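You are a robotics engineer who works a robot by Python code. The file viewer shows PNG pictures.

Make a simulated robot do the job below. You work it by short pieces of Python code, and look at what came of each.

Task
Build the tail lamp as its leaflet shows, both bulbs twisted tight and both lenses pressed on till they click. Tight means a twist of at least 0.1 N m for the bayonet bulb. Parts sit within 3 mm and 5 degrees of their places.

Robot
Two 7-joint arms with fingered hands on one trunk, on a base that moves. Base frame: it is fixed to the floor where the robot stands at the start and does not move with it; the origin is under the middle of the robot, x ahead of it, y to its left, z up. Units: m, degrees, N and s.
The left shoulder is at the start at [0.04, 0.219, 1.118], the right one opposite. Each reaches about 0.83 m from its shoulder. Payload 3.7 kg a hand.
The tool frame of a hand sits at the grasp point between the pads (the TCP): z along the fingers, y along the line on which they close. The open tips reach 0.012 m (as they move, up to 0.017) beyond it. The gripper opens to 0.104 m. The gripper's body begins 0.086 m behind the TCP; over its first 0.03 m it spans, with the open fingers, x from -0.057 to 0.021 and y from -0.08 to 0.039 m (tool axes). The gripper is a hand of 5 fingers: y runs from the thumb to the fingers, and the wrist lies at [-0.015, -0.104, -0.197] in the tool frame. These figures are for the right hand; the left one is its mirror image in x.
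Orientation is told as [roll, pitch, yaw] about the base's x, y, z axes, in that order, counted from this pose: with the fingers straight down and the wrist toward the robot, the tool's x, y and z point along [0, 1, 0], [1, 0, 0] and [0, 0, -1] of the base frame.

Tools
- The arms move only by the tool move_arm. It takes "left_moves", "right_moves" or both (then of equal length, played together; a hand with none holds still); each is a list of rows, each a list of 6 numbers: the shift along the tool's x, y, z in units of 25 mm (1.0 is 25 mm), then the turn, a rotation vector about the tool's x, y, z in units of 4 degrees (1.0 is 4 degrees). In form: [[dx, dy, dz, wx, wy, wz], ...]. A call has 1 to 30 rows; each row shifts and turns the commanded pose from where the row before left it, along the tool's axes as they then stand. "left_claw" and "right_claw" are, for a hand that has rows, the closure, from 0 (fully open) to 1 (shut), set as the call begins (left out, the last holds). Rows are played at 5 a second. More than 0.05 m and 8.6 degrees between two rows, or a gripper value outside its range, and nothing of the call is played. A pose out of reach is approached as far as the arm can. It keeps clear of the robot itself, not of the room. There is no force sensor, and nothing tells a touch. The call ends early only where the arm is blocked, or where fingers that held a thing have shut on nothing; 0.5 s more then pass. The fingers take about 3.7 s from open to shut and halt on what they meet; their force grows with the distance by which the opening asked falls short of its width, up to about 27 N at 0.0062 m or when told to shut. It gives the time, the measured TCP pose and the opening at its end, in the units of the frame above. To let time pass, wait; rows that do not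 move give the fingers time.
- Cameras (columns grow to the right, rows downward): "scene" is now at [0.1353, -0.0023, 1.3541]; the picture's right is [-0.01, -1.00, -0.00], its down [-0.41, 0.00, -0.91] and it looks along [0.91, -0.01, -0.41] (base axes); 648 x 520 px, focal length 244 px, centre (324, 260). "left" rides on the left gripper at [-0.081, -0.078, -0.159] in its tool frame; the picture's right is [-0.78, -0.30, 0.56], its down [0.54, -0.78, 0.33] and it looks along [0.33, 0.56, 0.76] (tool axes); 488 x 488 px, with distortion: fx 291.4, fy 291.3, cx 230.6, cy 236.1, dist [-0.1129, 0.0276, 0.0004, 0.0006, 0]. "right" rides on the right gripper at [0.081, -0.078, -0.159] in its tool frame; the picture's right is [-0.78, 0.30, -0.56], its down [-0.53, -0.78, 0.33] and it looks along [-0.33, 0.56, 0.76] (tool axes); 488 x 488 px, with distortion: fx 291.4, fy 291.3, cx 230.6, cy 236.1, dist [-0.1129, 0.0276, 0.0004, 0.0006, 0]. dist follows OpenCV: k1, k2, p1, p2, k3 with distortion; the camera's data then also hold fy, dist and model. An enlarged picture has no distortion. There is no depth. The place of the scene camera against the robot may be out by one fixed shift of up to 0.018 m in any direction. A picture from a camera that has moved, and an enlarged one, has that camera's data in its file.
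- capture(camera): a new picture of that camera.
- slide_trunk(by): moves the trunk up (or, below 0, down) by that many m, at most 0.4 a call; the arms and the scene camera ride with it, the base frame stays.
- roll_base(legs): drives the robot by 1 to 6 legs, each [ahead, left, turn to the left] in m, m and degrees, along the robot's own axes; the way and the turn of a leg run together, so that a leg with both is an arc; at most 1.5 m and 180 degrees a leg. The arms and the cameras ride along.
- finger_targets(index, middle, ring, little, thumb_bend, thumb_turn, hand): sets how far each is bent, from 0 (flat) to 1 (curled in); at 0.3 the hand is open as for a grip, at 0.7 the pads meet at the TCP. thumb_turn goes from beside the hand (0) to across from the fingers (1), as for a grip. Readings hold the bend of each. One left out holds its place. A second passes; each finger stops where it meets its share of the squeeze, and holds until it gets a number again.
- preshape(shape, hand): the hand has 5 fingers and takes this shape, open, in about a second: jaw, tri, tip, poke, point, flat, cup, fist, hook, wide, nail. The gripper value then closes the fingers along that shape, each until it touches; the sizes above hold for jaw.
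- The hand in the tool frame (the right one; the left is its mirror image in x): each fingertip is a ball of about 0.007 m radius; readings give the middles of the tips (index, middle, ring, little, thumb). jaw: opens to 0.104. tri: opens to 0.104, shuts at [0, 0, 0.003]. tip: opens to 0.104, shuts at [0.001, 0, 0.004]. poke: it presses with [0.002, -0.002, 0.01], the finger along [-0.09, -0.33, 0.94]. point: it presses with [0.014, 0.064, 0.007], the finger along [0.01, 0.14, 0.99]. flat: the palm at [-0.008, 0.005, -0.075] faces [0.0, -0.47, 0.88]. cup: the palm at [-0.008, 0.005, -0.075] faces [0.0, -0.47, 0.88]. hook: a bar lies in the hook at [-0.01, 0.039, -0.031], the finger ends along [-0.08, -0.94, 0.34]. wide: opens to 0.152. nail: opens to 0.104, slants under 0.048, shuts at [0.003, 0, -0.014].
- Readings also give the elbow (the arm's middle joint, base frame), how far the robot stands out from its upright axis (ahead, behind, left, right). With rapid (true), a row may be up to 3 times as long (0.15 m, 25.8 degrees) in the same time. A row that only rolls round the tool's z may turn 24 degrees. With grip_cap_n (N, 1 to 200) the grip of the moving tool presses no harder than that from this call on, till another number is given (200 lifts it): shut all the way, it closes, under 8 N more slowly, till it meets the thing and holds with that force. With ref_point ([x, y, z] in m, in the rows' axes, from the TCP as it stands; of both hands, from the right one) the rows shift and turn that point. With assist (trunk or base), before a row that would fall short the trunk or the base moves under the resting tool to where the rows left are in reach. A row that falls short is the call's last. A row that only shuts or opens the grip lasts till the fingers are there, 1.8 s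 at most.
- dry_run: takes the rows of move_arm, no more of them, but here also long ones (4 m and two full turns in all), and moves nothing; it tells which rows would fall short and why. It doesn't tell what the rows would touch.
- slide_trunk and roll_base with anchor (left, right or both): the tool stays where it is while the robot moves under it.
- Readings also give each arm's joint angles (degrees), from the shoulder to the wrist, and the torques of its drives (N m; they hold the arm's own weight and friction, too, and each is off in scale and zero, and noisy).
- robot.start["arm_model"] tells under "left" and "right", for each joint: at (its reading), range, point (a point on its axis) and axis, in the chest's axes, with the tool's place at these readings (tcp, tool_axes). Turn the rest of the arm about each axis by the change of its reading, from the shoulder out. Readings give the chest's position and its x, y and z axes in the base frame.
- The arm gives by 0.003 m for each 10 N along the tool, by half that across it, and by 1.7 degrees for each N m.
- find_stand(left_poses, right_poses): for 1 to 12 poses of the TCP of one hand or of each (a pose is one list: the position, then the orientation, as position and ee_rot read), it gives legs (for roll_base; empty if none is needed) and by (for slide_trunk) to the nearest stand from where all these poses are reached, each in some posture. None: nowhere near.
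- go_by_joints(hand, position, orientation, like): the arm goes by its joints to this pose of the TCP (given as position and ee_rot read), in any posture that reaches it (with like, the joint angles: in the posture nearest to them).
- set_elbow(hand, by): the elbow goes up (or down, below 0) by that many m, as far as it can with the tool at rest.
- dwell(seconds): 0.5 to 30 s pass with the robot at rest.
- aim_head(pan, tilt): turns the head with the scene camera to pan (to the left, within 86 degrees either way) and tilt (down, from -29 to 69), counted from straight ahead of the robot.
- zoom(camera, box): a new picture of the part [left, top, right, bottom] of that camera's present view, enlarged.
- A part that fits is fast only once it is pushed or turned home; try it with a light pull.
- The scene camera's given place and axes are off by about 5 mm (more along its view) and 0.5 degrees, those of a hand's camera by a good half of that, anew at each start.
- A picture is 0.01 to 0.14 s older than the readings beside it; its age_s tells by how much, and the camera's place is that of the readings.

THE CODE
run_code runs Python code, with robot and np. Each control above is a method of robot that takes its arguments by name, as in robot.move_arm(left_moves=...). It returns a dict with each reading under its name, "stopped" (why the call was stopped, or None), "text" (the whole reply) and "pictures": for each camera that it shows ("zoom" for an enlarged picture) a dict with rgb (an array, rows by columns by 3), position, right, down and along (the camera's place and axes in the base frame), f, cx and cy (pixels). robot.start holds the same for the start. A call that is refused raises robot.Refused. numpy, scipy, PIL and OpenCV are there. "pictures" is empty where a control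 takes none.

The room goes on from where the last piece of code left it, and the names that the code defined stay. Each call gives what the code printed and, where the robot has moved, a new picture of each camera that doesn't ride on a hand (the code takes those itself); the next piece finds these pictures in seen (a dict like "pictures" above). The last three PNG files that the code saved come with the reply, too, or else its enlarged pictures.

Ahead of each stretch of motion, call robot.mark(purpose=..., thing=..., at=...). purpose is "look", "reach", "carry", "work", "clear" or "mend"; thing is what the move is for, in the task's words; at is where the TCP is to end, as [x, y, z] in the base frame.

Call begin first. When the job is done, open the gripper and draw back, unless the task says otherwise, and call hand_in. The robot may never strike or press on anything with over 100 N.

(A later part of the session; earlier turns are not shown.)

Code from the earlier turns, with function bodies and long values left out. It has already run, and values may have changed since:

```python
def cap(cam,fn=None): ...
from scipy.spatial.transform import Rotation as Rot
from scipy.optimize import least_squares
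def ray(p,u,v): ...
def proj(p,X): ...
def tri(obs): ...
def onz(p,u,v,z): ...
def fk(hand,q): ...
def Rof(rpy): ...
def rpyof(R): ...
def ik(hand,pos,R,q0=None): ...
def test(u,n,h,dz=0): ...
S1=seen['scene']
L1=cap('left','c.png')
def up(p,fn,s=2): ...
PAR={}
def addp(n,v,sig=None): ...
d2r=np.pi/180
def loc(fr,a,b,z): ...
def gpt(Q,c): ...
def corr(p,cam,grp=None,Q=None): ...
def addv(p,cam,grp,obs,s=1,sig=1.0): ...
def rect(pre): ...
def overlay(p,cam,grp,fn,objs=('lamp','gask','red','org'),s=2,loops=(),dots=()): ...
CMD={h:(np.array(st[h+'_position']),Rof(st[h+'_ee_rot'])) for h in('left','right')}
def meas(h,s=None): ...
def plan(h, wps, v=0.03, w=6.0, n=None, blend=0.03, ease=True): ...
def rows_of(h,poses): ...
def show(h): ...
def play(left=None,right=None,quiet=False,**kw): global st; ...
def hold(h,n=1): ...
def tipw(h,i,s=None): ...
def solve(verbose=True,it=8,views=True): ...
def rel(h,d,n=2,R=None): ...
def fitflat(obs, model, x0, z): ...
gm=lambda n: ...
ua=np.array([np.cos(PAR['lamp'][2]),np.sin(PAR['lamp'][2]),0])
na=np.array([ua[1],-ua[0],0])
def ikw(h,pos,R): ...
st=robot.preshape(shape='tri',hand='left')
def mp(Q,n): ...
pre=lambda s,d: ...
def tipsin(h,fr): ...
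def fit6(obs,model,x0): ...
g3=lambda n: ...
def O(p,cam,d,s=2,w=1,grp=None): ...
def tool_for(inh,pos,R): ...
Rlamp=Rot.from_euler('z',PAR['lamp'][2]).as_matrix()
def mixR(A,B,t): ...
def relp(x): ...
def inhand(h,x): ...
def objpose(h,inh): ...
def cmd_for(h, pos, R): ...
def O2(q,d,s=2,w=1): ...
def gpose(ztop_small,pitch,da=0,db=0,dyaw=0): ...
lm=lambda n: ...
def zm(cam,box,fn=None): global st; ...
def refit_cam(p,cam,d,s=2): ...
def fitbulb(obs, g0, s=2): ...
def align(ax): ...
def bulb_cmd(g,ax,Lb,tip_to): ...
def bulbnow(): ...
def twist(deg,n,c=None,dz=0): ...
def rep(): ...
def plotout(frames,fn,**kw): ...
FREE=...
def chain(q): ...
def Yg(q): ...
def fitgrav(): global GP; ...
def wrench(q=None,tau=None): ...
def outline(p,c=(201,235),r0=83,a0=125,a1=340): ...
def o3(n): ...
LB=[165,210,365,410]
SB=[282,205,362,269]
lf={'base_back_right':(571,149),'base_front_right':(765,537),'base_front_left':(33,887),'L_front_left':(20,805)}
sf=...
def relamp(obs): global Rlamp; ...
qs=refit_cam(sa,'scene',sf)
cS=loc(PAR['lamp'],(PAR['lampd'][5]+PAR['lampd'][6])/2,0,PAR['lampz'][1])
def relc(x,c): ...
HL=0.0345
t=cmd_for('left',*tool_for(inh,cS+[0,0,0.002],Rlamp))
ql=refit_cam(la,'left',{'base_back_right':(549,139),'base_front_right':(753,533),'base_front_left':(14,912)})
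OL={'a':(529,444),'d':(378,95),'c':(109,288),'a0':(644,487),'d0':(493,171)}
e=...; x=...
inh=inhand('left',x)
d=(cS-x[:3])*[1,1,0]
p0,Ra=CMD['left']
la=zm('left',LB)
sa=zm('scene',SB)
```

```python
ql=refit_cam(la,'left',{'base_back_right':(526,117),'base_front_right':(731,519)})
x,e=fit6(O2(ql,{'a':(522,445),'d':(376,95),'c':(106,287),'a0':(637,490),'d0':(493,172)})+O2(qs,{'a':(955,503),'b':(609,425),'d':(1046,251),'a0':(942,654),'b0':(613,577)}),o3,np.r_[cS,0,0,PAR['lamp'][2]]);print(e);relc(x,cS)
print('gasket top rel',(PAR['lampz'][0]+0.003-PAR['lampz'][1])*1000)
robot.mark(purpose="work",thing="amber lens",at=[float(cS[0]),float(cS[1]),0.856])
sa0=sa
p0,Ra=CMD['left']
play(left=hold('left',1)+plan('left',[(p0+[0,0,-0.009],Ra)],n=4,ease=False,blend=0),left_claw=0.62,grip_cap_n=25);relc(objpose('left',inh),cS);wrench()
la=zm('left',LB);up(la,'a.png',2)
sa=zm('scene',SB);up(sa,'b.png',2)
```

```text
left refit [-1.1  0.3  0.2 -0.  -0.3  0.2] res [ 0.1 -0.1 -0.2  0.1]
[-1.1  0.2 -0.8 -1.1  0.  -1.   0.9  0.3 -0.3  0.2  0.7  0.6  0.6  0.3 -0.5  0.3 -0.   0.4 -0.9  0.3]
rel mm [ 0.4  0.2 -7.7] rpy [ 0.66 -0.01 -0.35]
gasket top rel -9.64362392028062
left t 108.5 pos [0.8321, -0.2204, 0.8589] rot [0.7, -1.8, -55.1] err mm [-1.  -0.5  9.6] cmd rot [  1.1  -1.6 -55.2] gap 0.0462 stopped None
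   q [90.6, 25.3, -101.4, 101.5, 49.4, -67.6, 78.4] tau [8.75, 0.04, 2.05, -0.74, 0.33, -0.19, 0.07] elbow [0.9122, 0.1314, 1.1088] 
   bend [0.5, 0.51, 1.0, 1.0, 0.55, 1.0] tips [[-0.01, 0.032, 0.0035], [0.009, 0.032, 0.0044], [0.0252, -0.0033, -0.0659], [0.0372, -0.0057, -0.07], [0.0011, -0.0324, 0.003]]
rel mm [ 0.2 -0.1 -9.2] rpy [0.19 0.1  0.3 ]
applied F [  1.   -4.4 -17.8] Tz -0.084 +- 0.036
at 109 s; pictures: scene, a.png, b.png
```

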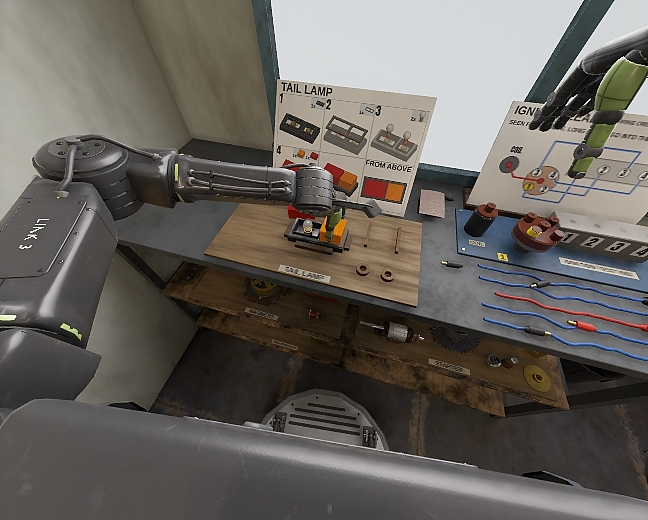

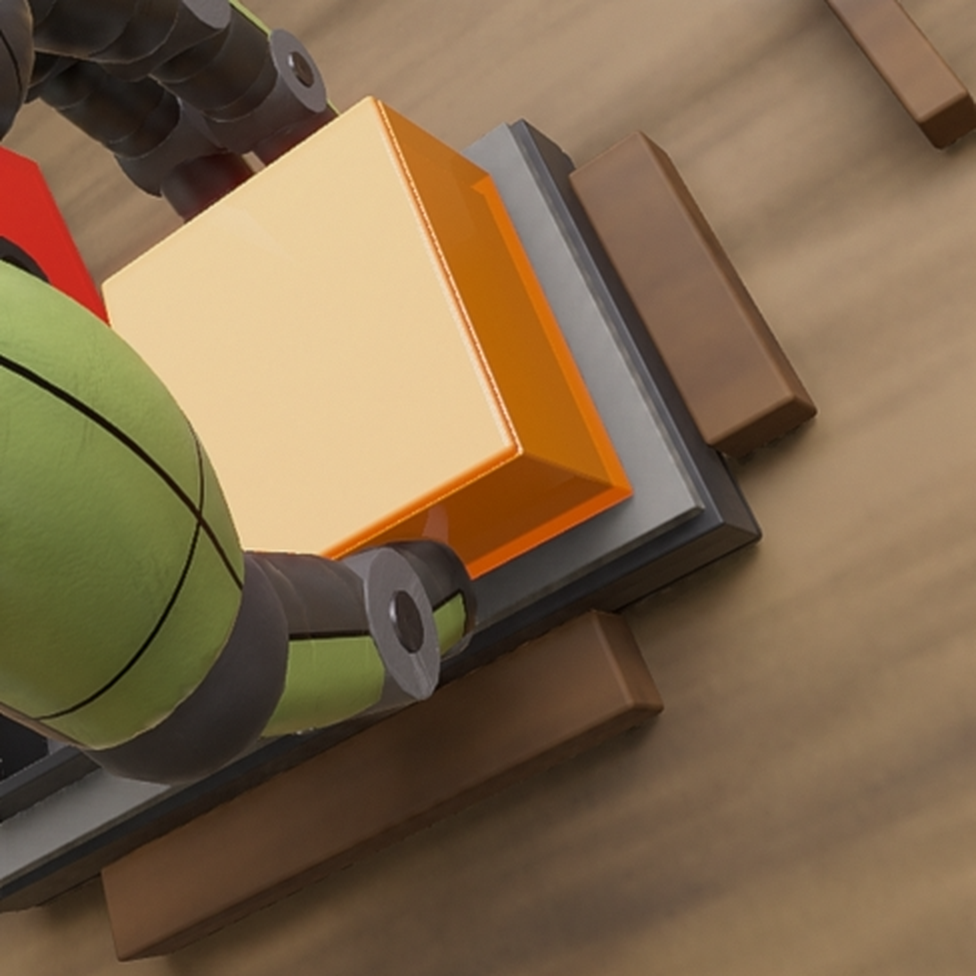

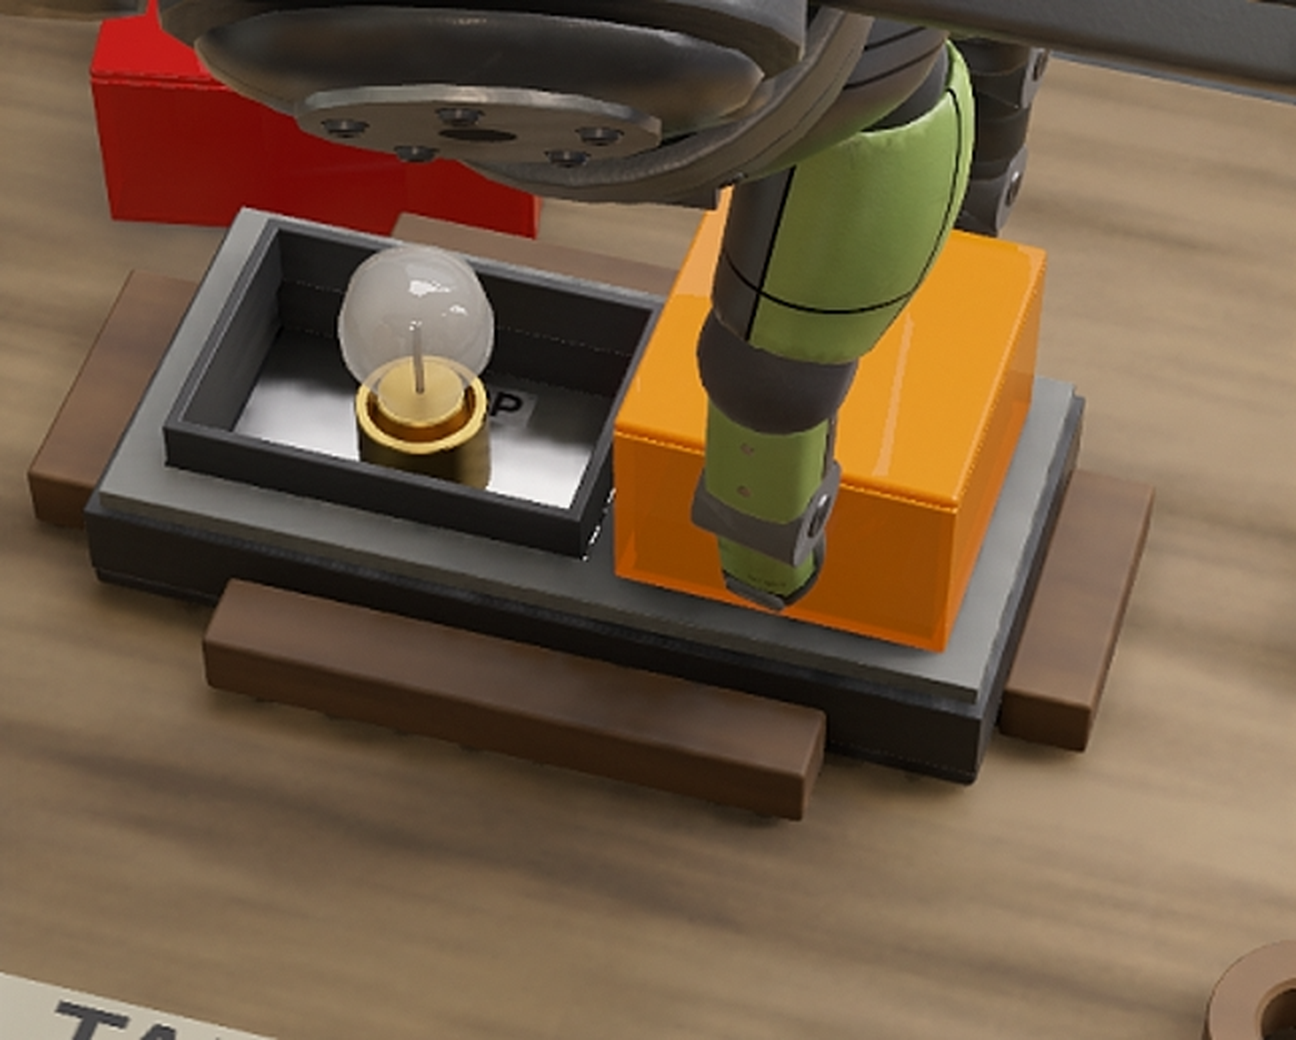

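```python
play(left=rel('left',[0,0.0005,-0.006],n=3));relc(objpose('left',inh),cS);wrench()
la=zm('left',LB);up(la,'a.png',2)
sa=zm('scene',SB);up(sa,'b.png',2)
```

```text
left t 109.3 pos [0.8317, -0.2206, 0.8585] rot [0.7, -2.0, -55.0] err mm [-1.4 -1.2 15.2] cmd rot [  1.1  -1.6 -55.2] gap 0.0463 stopped None
   q [90.3, 25.5, -101.4, 101.5, 49.0, -67.3, 78.4] tau [4.75, 1.32, -1.07, -1.11, 0.77, -0.52, -0.07] elbow [0.9129, 0.132, 1.1081] 
   bend [0.51, 0.51, 1.0, 1.0, 0.55, 1.0] tips [[-0.01, 0.032, 0.0035], [0.009, 0.032, 0.0044], [0.0252, -0.0033, -0.0659], [0.0372, -0.0057, -0.07], [0.0011, -0.0324, 0.003]]
rel mm [-0.3 -0.1 -9.6] rpy [-0.01  0.1   0.4 ]
applied F [  2.6  -5.2 -26.2] Tz -0.155 +- 0.036
at 109 s; pictures: scene, a.png, b.png
```

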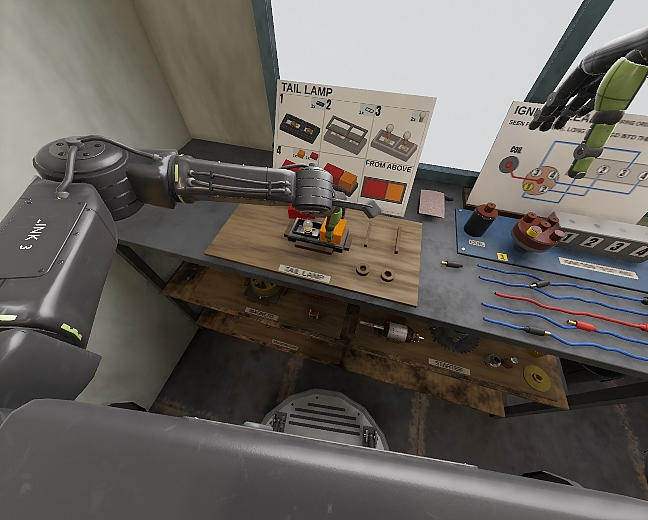

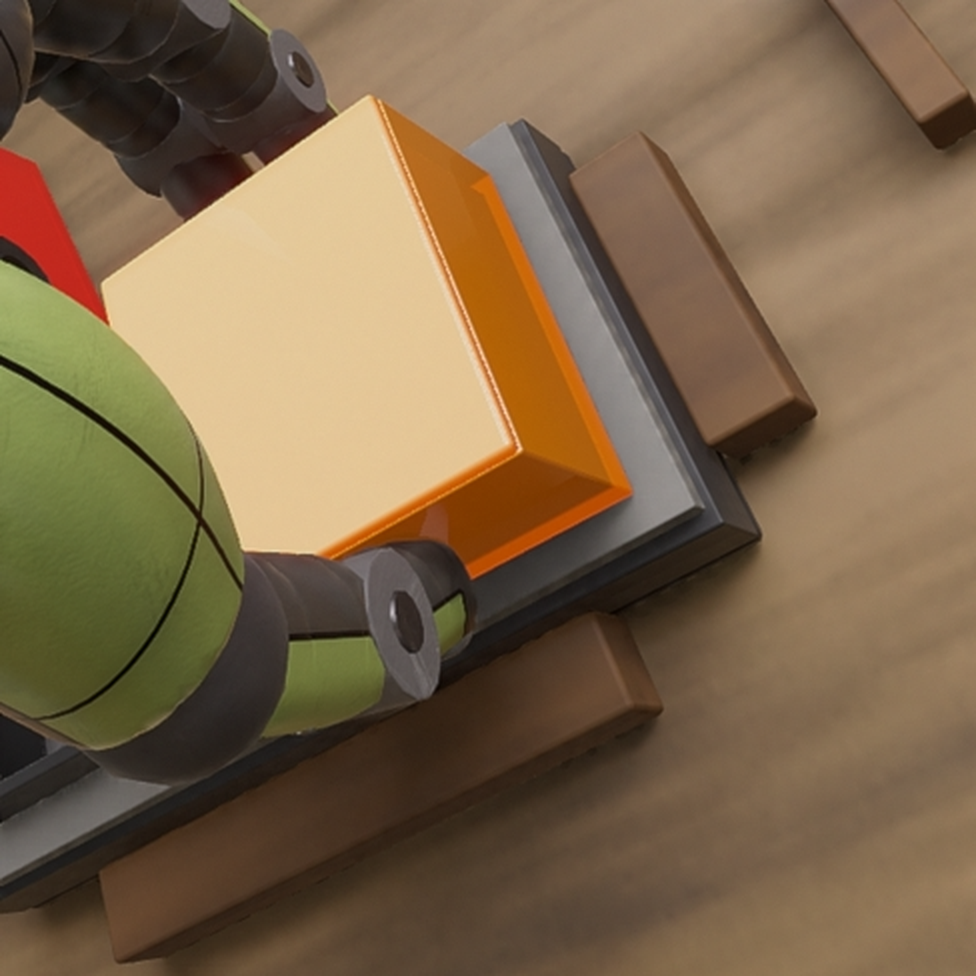

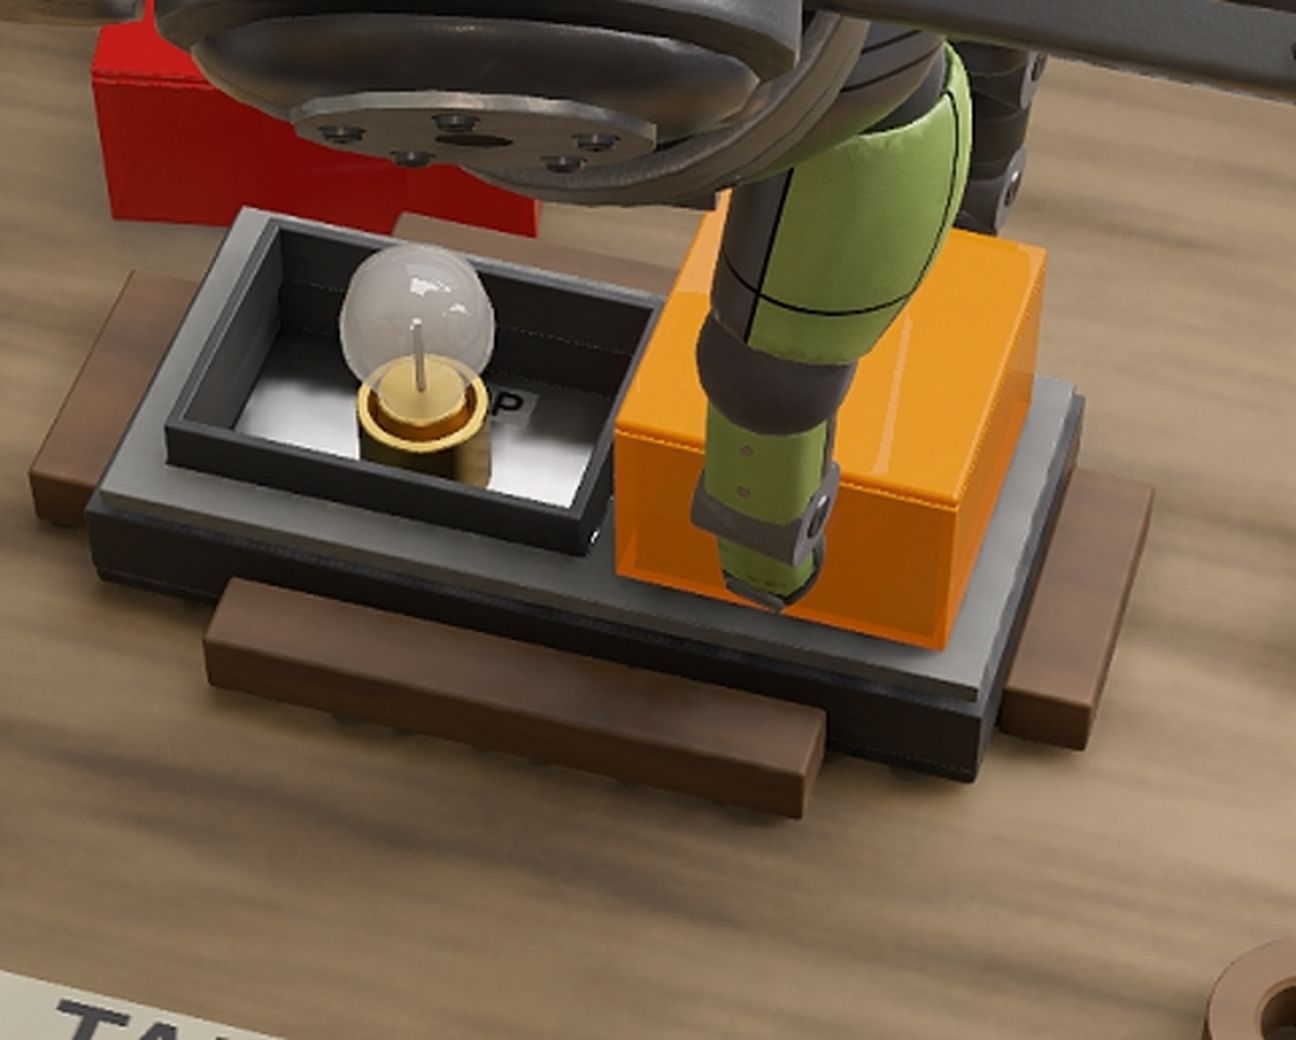

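```python
a=zm('scene',[312,226,352,258]);up(a,'a.png',2)
b=zm('left',[250,270,330,350]);up(b,'b.png',2)
c=zm('left',[50,80,200,230]);up(c,'c.png',2)
```

```text
at 109 s; pictures: a.png, b.png, c.png
```

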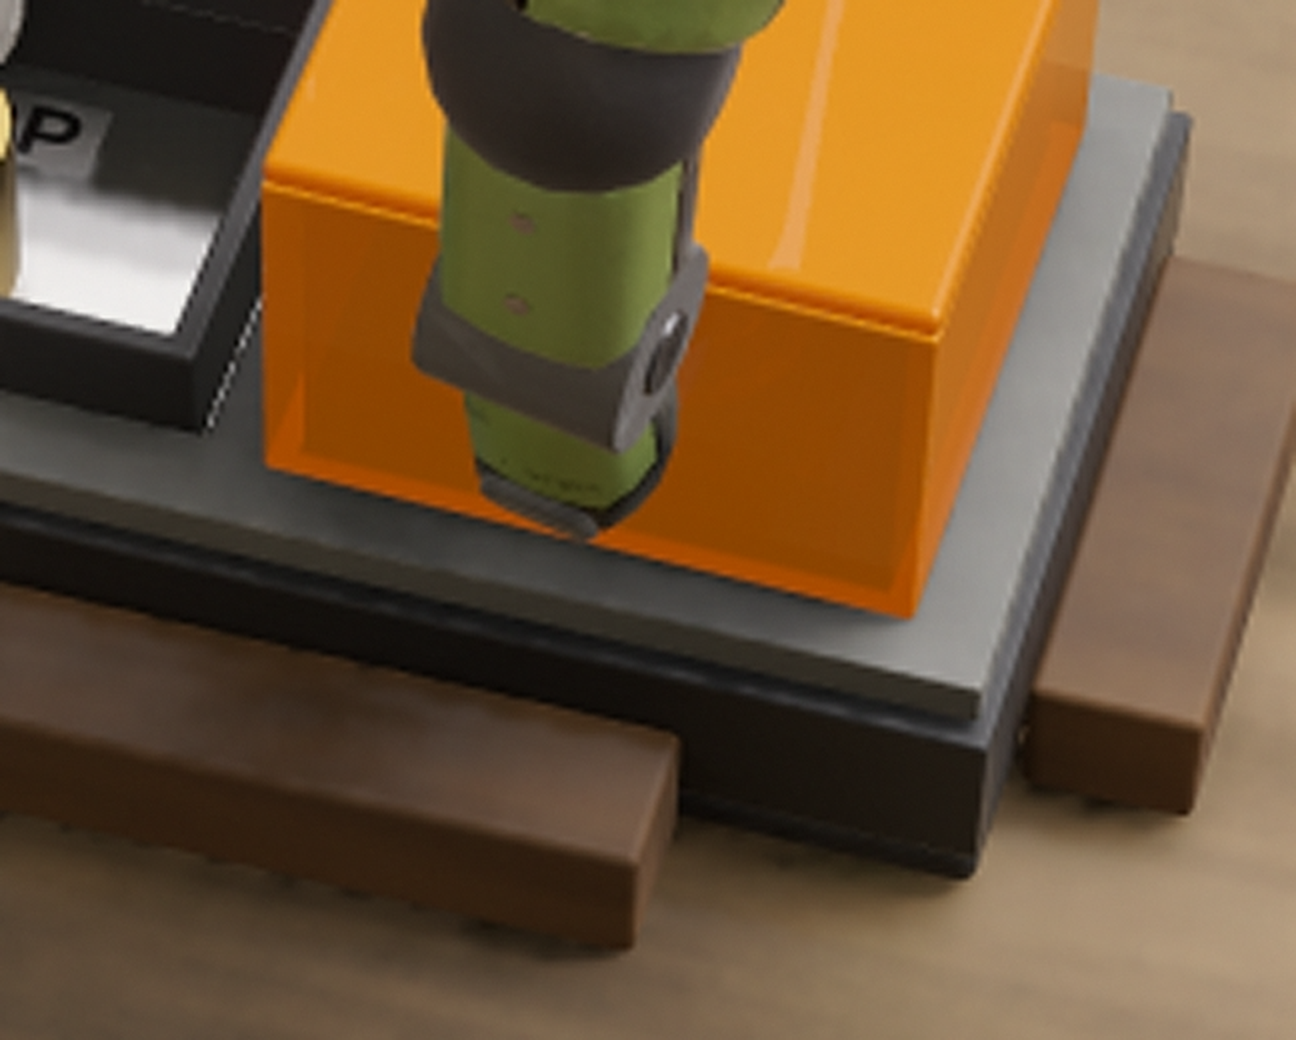

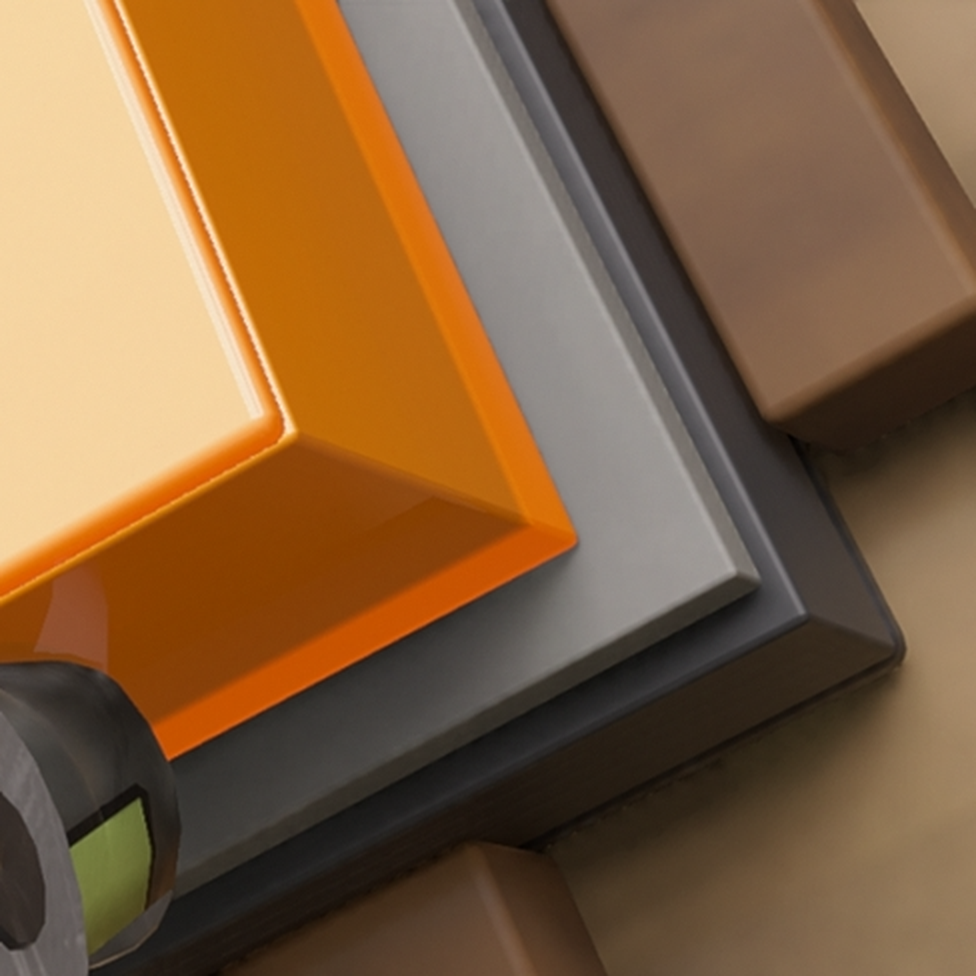

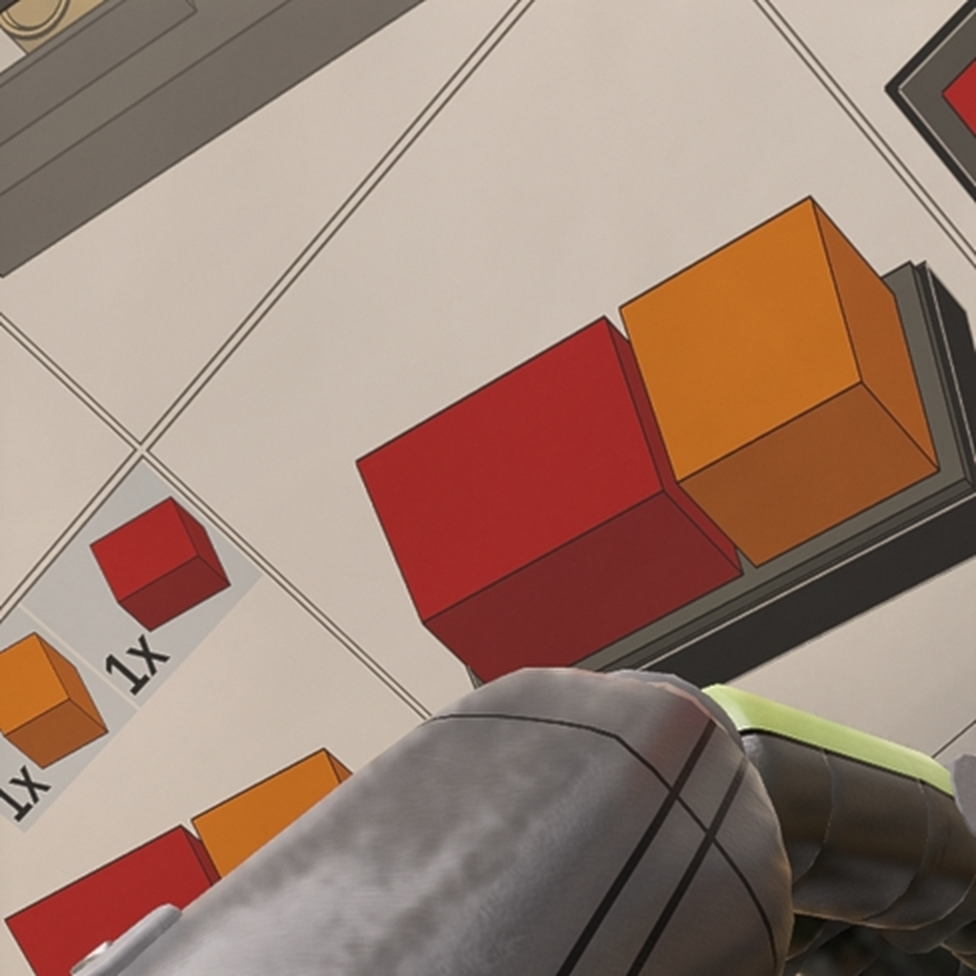

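```python
qa=refit_cam(a,'scene',{'base_front_right':(988,748),'base_back_right':(1192,116),'L_front_right':(192,360)});qb=refit_cam(b,'left',{'base_front_right':(805,616)})
for n,pa,pb in[('lens',(914,620),(580,542)),('gasket top',(980,692),(738,571)),('gasket bottom',(977,719),(760,582)),('plate',(988,748),(805,616)),('wall foot',(893,592),(530,522))]:
    X,e=tri([(qa,pa[0]/2,pa[1]/2),(qb,pb[0]/2,pb[1]/2)]);print(n,(Rlamp.T@(X-cS)*1000).round(1),e)
```

```text
scene refit [ 0.5  0.3 -0.9 -0.1 -0.2  0.9] res [ 0.8  1.  -0.5  0.1 -0.2 -1. ]
left refit [ 0.   0.9 -0.3 -0.3  0.   0.1] res [0. 0.]
lens [-26.3  28.1  -8.3] [0.1 0.1]
gasket top [-33.1  33.   -9.4] [0.2 0.2]
gasket bottom [-33.   33.1 -12.6] [0.2 0.2]
plate [-34.5  35.7 -12.5] [0.1 0.1]
wall foot [-24.1  25.8  -8.3] [0.2 0.2]
at 109 s; pictures: none, as the robot has not moved
```

```python
play(left=rel('left',[0,-0.0005,0.0205],n=5));relc(objpose('left',inh),cS);wrench()
a=zm('scene',SB);up(a,'a.png',2)
b=zm('left',[250,270,330,350]);up(b,'b.png',2)
```

```text
left t 110.7 pos [0.8322, -0.219, 0.8634] rot [0.8, -1.5, -55.1] err mm [-0.9  0.9 -0.4] cmd rot [  1.1  -1.6 -55.2] gap 0.0454 stopped None
   q [91.5, 25.5, -102.3, 102.1, 49.9, -67.4, 78.8] tau [17.39, 1.81, 8.2, 0.42, -0.73, -0.27, 0.16] elbow [0.914, 0.1325, 1.1165] 
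   bend [0.5, 0.51, 1.0, 1.0, 0.55, 1.0] tips [[-0.01, 0.032, 0.0035], [0.009, 0.032, 0.0044], [0.0252, -0.0033, -0.0659], [0.0372, -0.0057, -0.07], [0.0011, -0.0324, 0.003]]
rel mm [ 1.1  1.1 -4.7] rpy [ 0.49 -0.01  0.3 ]
applied F [-0.6  2.1  2.7] Tz -0.012 +- 0.035
at 111 s; pictures: scene, a.png, b.png
```

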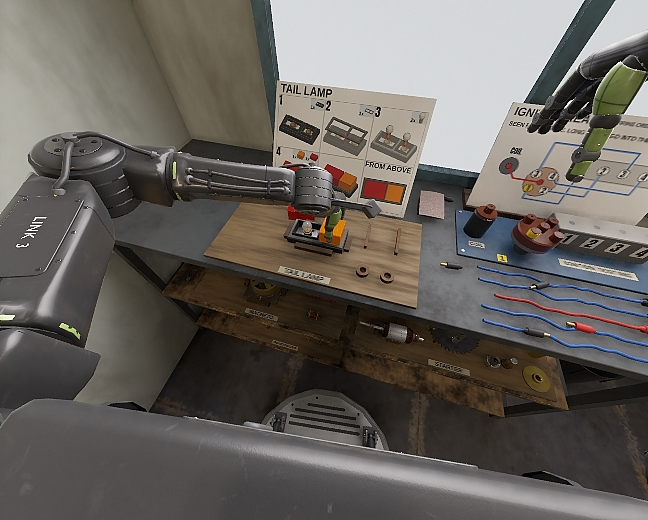

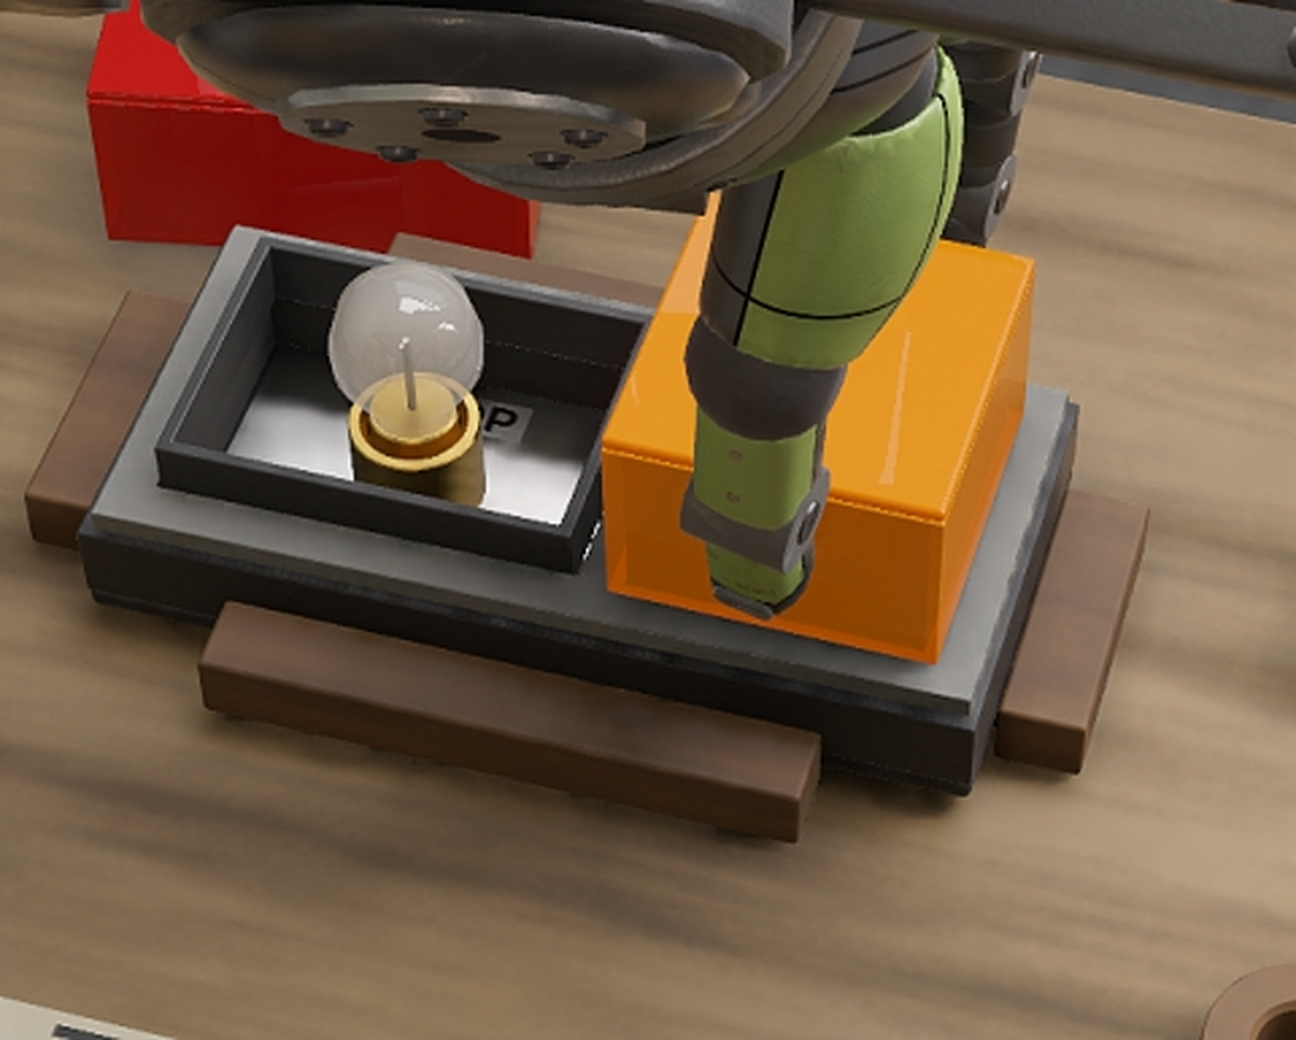

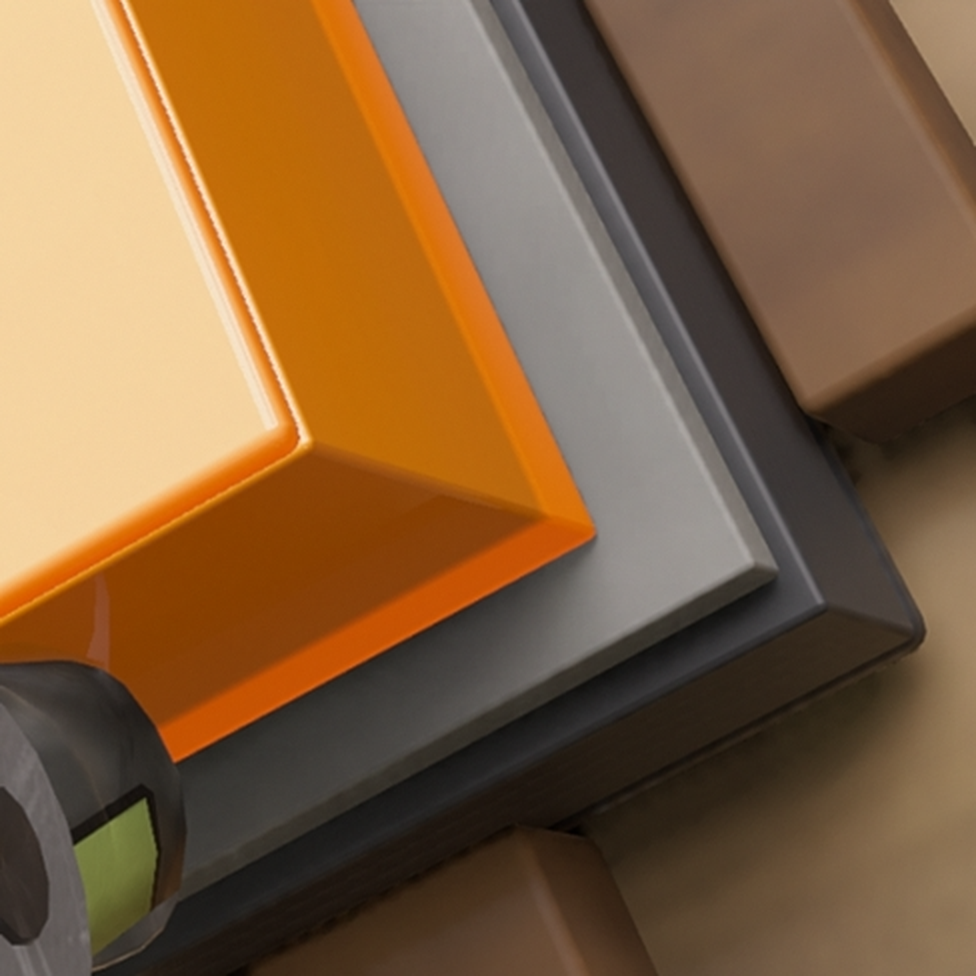

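```python
c=zm('left',[140,100,225,185]);up(c,'c.png',2)
```

```text
at 111 s; pictures: c.png
```

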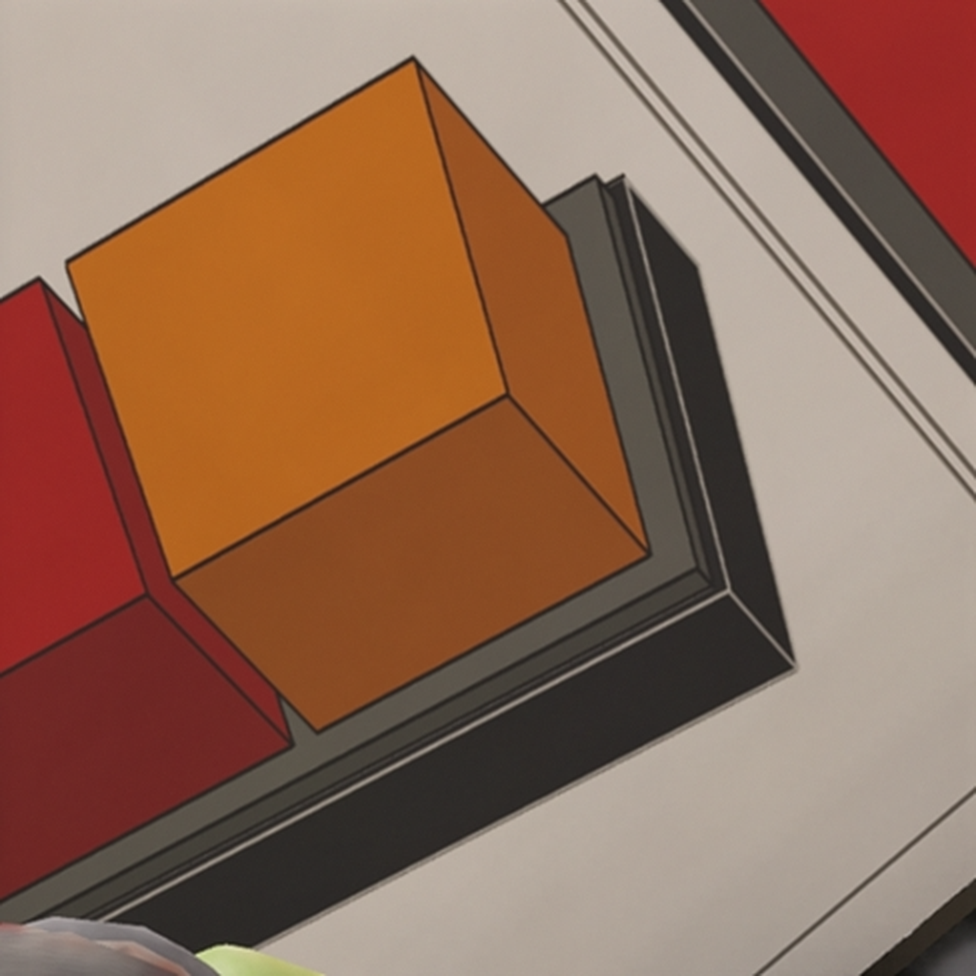

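```python
def fdraw(x):
    Pm=np.r_[x[:11],1].reshape(3,4);zg,zp,mg,mp_=x[11:15];A,Bw,H=26.9,27.9,34.7
    D=[((-A,Bw,H),(507,394)),((-A,-Bw,H),(414,57)),((A,-Bw,H),(67,262)),((A,Bw,H),(172,579)),((-A,Bw,0),(650,554)),((-A,-Bw,0),(568,235)),((A,Bw,0),(317,734)),
    ((-A-mg,Bw+mg,zg),(698,568)),((-A-mg,-Bw-mg,zg),(596,176)),((-A-mp_,Bw+mp_,zp),(728,591)),((-A-mp_,-Bw-mp_,zp),(624,178)),((A+4.4,Bw,H),(147,594)),((A+4.4,Bw,0),(292,746)),((A+4.4,-Bw,H),(40,278))]
    X=np.array([list(d[0])+[1] for d in D])@Pm.T;return (X[:,:2]/X[:,2:]-np.array([d[1] for d in D])).ravel()
r=least_squares(fdraw,np.r_[-6,1.5,-4,440,3.5,5.7,-4.6,490,0,0,0,-1,-4,6,8],x_scale='jac');print('gasket top, plate top below rim; margins',r.x[11:],r.fun.round(1))
```

```text
gasket top, plate top below rim; margins [-0.0528 -4.1622  5.9616  7.8305] [ 0.2 -0.7  0.5  0.4  0.2  0.1  0.4  0.   0.5  1.4 -1.6 -0.8  1.1 -1.2 -0.9  0.2  0.9 -0.2  0.1 -0.2  0.1  0.1 -1.1 -0.3 -0.2  0.9 -0.3  0.3]
at 111 s; pictures: none, as the robot has not moved
```

```python
q1=corr(L1,'left','left_1');qS=corr(S1,'scene','scene_1')
for n,a_,b_ in[('leaflet bottom left',(216,291),(272,193)),('leaflet top left',(93,158),(278,82))]:
    X,e=tri([(q1,*a_),(qS,*b_)]);print(n,X@ua,X@na,X[2],e)
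rc=np.r_[PAR['red'][:2],0.8425];Rr=Rof([0,-0.7,np.degrees(PAR['red'][2])-90]);print('red',rc@ua,rc@na)
play(left=rel('left',[0,0,-0.0055],n=2),quiet=True);wrench()
robot.mark(purpose="clear",thing="amber lens",at=[float(cS[0]),float(cS[1]),0.9])
play(left=hold('left',1),left_claw=0.33,quiet=True);print(st['left_finger_gap'])
robot.mark(purpose="reach",thing="red lens",at=[float(v) for v in rc])
p0,Ra=CMD['left']
ps=plan('left',[(np.r_[p0[:2],0.902],mixR(Ra,Rr,.1)),(np.r_[rc[:2],0.9],Rr),(np.r_[rc[:2],0.868],Rr)],v=0.016,w=5.5,blend=0.012);print(len(ps))
play(left=ps,grip_cap_n=12);FREE.append((st['left_joint angles'],st['left_joint torques']))
la=zm('left',[150,180,380,410]);up(la,'a.png',2)
sa=zm('scene',[272,190,362,262]);up(sa,'b.png',1)
```

```text
leaflet bottom left 0.7857647657890189 0.8186596320387503 0.8084373711097177 [0.7 0.7]
leaflet top left 0.7844557046262212 0.9673434069765183 1.0662036756044624 [0.4 0.4]
red 0.6553543892972362 0.7484803916325762
applied F [ 0.1  0.4 -2.6] Tz -0.148 +- 0.035
0.0717
17
left t 116.3 pos [0.9699, -0.2179, 0.8658] rot [0.0, -0.7, -42.6] err mm [-0.7  0.5 -2.2] cmd rot [  0.   -0.7 -42.6] gap 0.0714 stopped None
   q [90.5, 30.1, -99.8, 83.3, 56.4, -62.2, 67.7] tau [18.04, 0.85, 7.44, -0.39, -0.66, 0.01, 0.25] elbow [0.9266, 0.1567, 1.1111] 
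   bend [0.43, 0.43, 0.95, 0.96, 0.43, 0.99] tips [[-0.0086, 0.0415, 0.0039], [0.009, 0.0418, 0.0046], [0.0251, -0.0066, -0.0553], [0.0367, -0.009, -0.0622], [-0.0003, -0.043, 0.0025]]
at 116 s; pictures: scene, a.png, b.png
```

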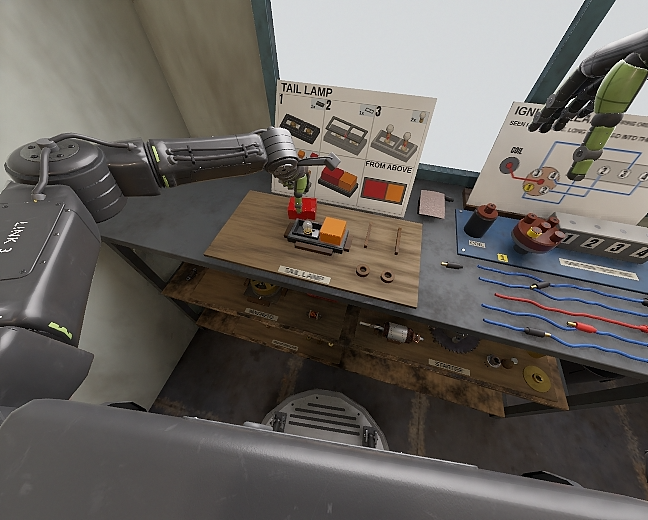

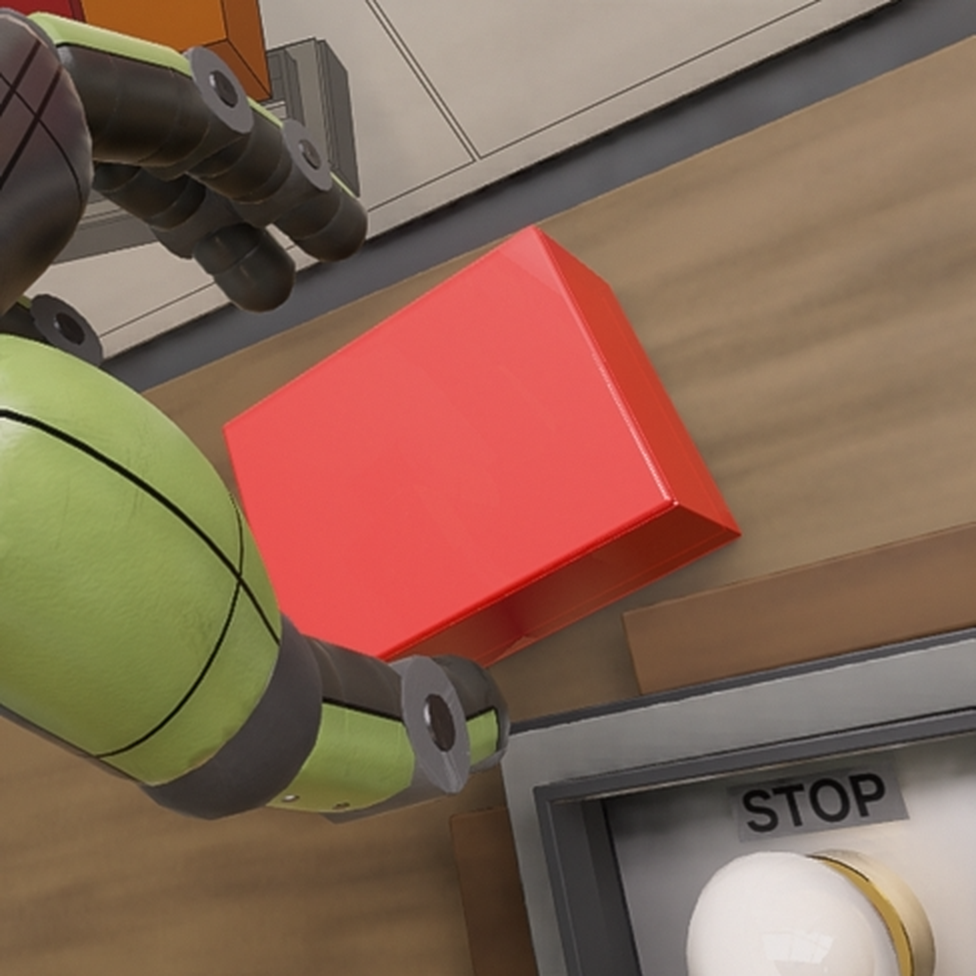

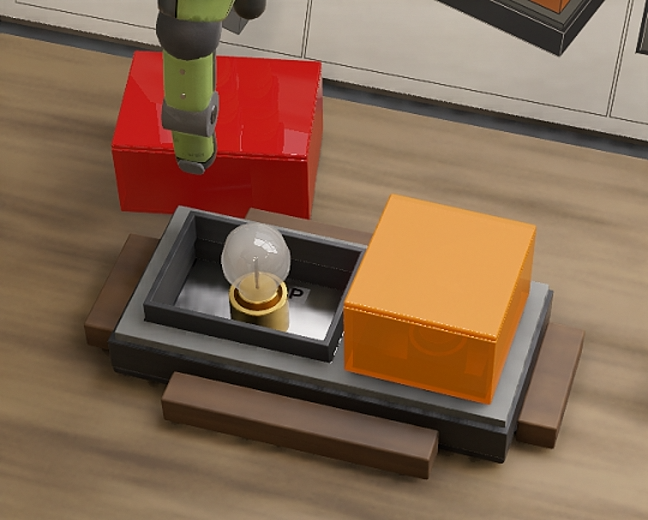

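```python
def r3(n):
    sa_,sb_={'a':(-1,1),'b':(1,1),'c':(1,-1),'d':(-1,-1)}[n[0]];return np.array([sa_*PAR['redd'][0],sb_*PAR['redd'][1],0 if n.endswith('0') else HL])
x,e=fit6(O(la,'left',{'a':(674,502),'d':(536,224),'c':(222,425),'a0':(742,536),'d0':(609,286)}),r3,np.r_[PAR['red'][:2],0.8122,0,0,PAR['red'][2]]);print(x[:3],np.degrees(x[3:]),e)
q=corr(la,'left');cs=[onz(q,u/2,v/2,0.8465) for u,v in[(674,502),(536,224),(222,425)]];c=(cs[0]+cs[2])/2;print(c,np.linalg.norm(cs[0]-cs[1]),np.linalg.norm(cs[2]-cs[1]))
t=cmd_for('left',np.r_[c[:2],0.8415]+Rr@[0,0.0007,0],Rr)
play(left=plan('left',[(t[0],Rr)],v=0.007),left_claw=0.365)
play(left=hold('left',1),left_claw=0.58,grip_cap_n=12)
la=zm('left',[150,180,380,410]);up(la,'a.png',1)
sa=zm('scene',[272,190,362,262]);up(sa,'b.png',1)
```

```text
[ 0.9712 -0.2176  0.811 ] [ 0.6537 -0.6014 47.3084] [ 0.2 -0.2 -0.2 -0.   0.3  0.  -0.2  0.6 -0.1 -0.4]
[ 0.9708 -0.218   0.8465] 0.05504067295367886 0.07580474280084182
left t 117.9 pos [0.9728, -0.2175, 0.8442] rot [0.0, -0.7, -42.6] err mm [0.8 1.5 0.5] cmd rot [  0.   -0.7 -42.6] gap 0.066 stopped None
   q [88.1, 29.4, -101.1, 81.8, 54.2, -59.6, 69.2] tau [18.42, 1.09, 7.59, -0.07, -0.57, -0.05, 0.19] elbow [0.9216, 0.1575, 1.1034] 
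   bend [0.45, 0.45, 0.95, 0.96, 0.45, 0.99] tips [[-0.0084, 0.04, 0.0036], [0.0091, 0.0402, 0.0044], [0.0251, -0.0066, -0.0553], [0.0357, -0.0079, -0.0616], [0.0, -0.0411, 0.0032]]
left t 119.4 pos [0.9725, -0.2176, 0.8444] rot [0.0, -0.7, -42.6] err mm [0.5 1.4 0.7] cmd rot [  0.   -0.7 -42.6] gap 0.0503 stopped None
   q [88.1, 29.5, -101.1, 81.9, 54.2, -59.6, 69.2] tau [18.2, 1.62, 7.51, -0.4, -0.6, -0.04, 0.19] elbow [0.9214, 0.1545, 1.1024] 
   bend [0.5, 0.51, 0.99, 1.0, 0.51, 1.0] tips [[-0.0088, 0.033, 0.0042], [0.0078, 0.0326, 0.0042], [0.0248, -0.0073, -0.0608], [0.0351, -0.0065, -0.0664], [-0.0002, -0.0334, 0.0028]]
at 119 s; pictures: scene, a.png, b.png
```

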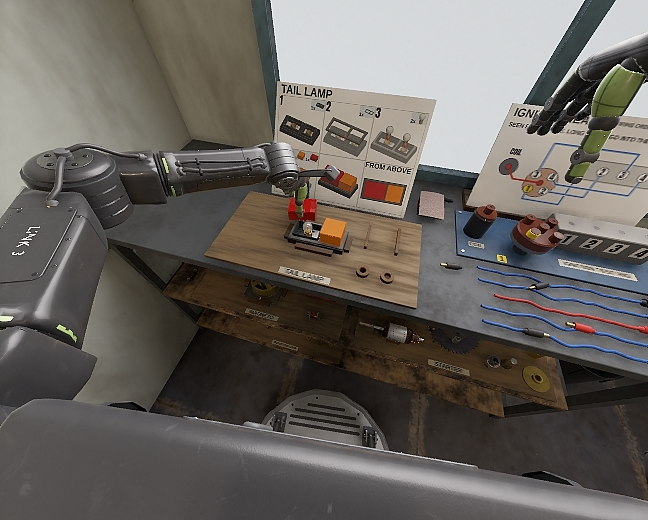

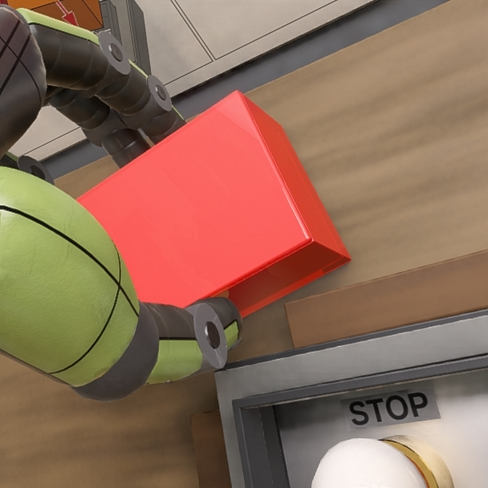

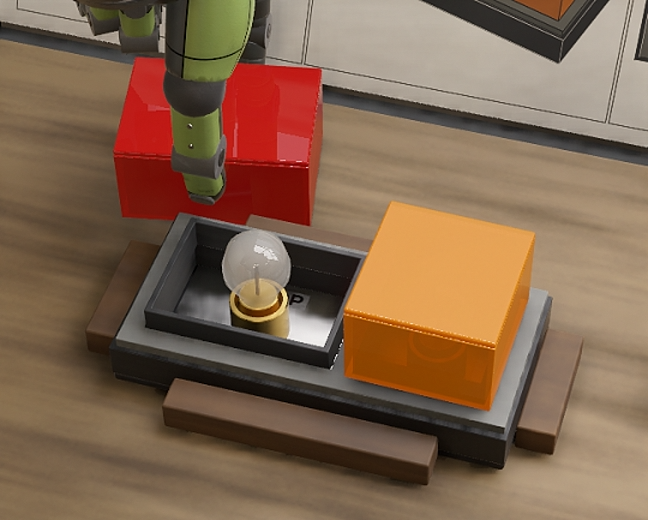

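```python
x,e=fit6(O(la,'left',{'a':(313,239),'d':(238,90),'a0':(352,260),'d0':(280,125)},s=1),r3,np.r_[PAR['red'][:2],0.8122,0,0,PAR['red'][2]]);print(x[:3],np.degrees(x[3:]),e)
cL=loc(PAR['lamp'],(PAR['lampd'][3]+PAR['lampd'][4])/2,0,PAR['lampz'][1])
robot.mark(purpose="carry",thing="red lens",at=[float(cL[0]),float(cL[1]),0.865])
inh=inhand('left',np.r_[c[:2]+[0.0003,-0.0003],0.8122,0,0,PAR['red'][2]])
pe,Re=tool_for(inh,cL+[0,0,0.009]+0.0007*ua+[0.0005,-0.0005,0],Rlamp);print(pe,rpyof(Re))
p0,Ra=CMD['left']
ps=plan('left',[(np.r_[p0[:2],0.912],mixR(Ra,Re,.1)),(np.r_[pe[:2],0.915],Re),(pe,Re)],v=0.012,w=6,blend=0.008);print(len(ps))
play(left=ps);FREE.append((st['left_joint angles'],st['left_joint torques']))
LB=[160,200,390,430];SB=[276,200,356,264]
la=zm('left',LB);up(la,'a.png',2)
sa=zm('scene',SB);up(sa,'b.png',2)
```

```text
[ 0.9703 -0.2168  0.8119] [ 0.0698 -1.133  48.1865] [ 0.   0.2 -0.1 -0.2 -0.1 -0.2  0.1  0.3]
[ 0.8914 -0.1781  0.8829] [ -0.      -0.7    -54.4043]
20
left t 123.8 pos [0.8913, -0.1757, 0.8835] rot [0.0, -0.6, -54.2] err mm [-0.1  2.4  0.6] cmd rot [ -0.   -0.7 -54.4] gap 0.0501 stopped None
   q [93.7, 37.1, -100.8, 104.7, 55.2, -63.9, 69.7] tau [15.88, 0.44, 8.06, -0.58, -0.65, 0.02, 0.16] elbow [0.9365, 0.1975, 1.1258] 
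   bend [0.51, 0.51, 1.0, 1.0, 0.51, 1.0] tips [[-0.0086, 0.0328, 0.004], [0.0078, 0.0326, 0.0042], [0.0252, -0.0048, -0.0654], [0.037, -0.0059, -0.0712], [-0.0002, -0.0334, 0.0028]]
at 124 s; pictures: scene, a.png, b.png
```

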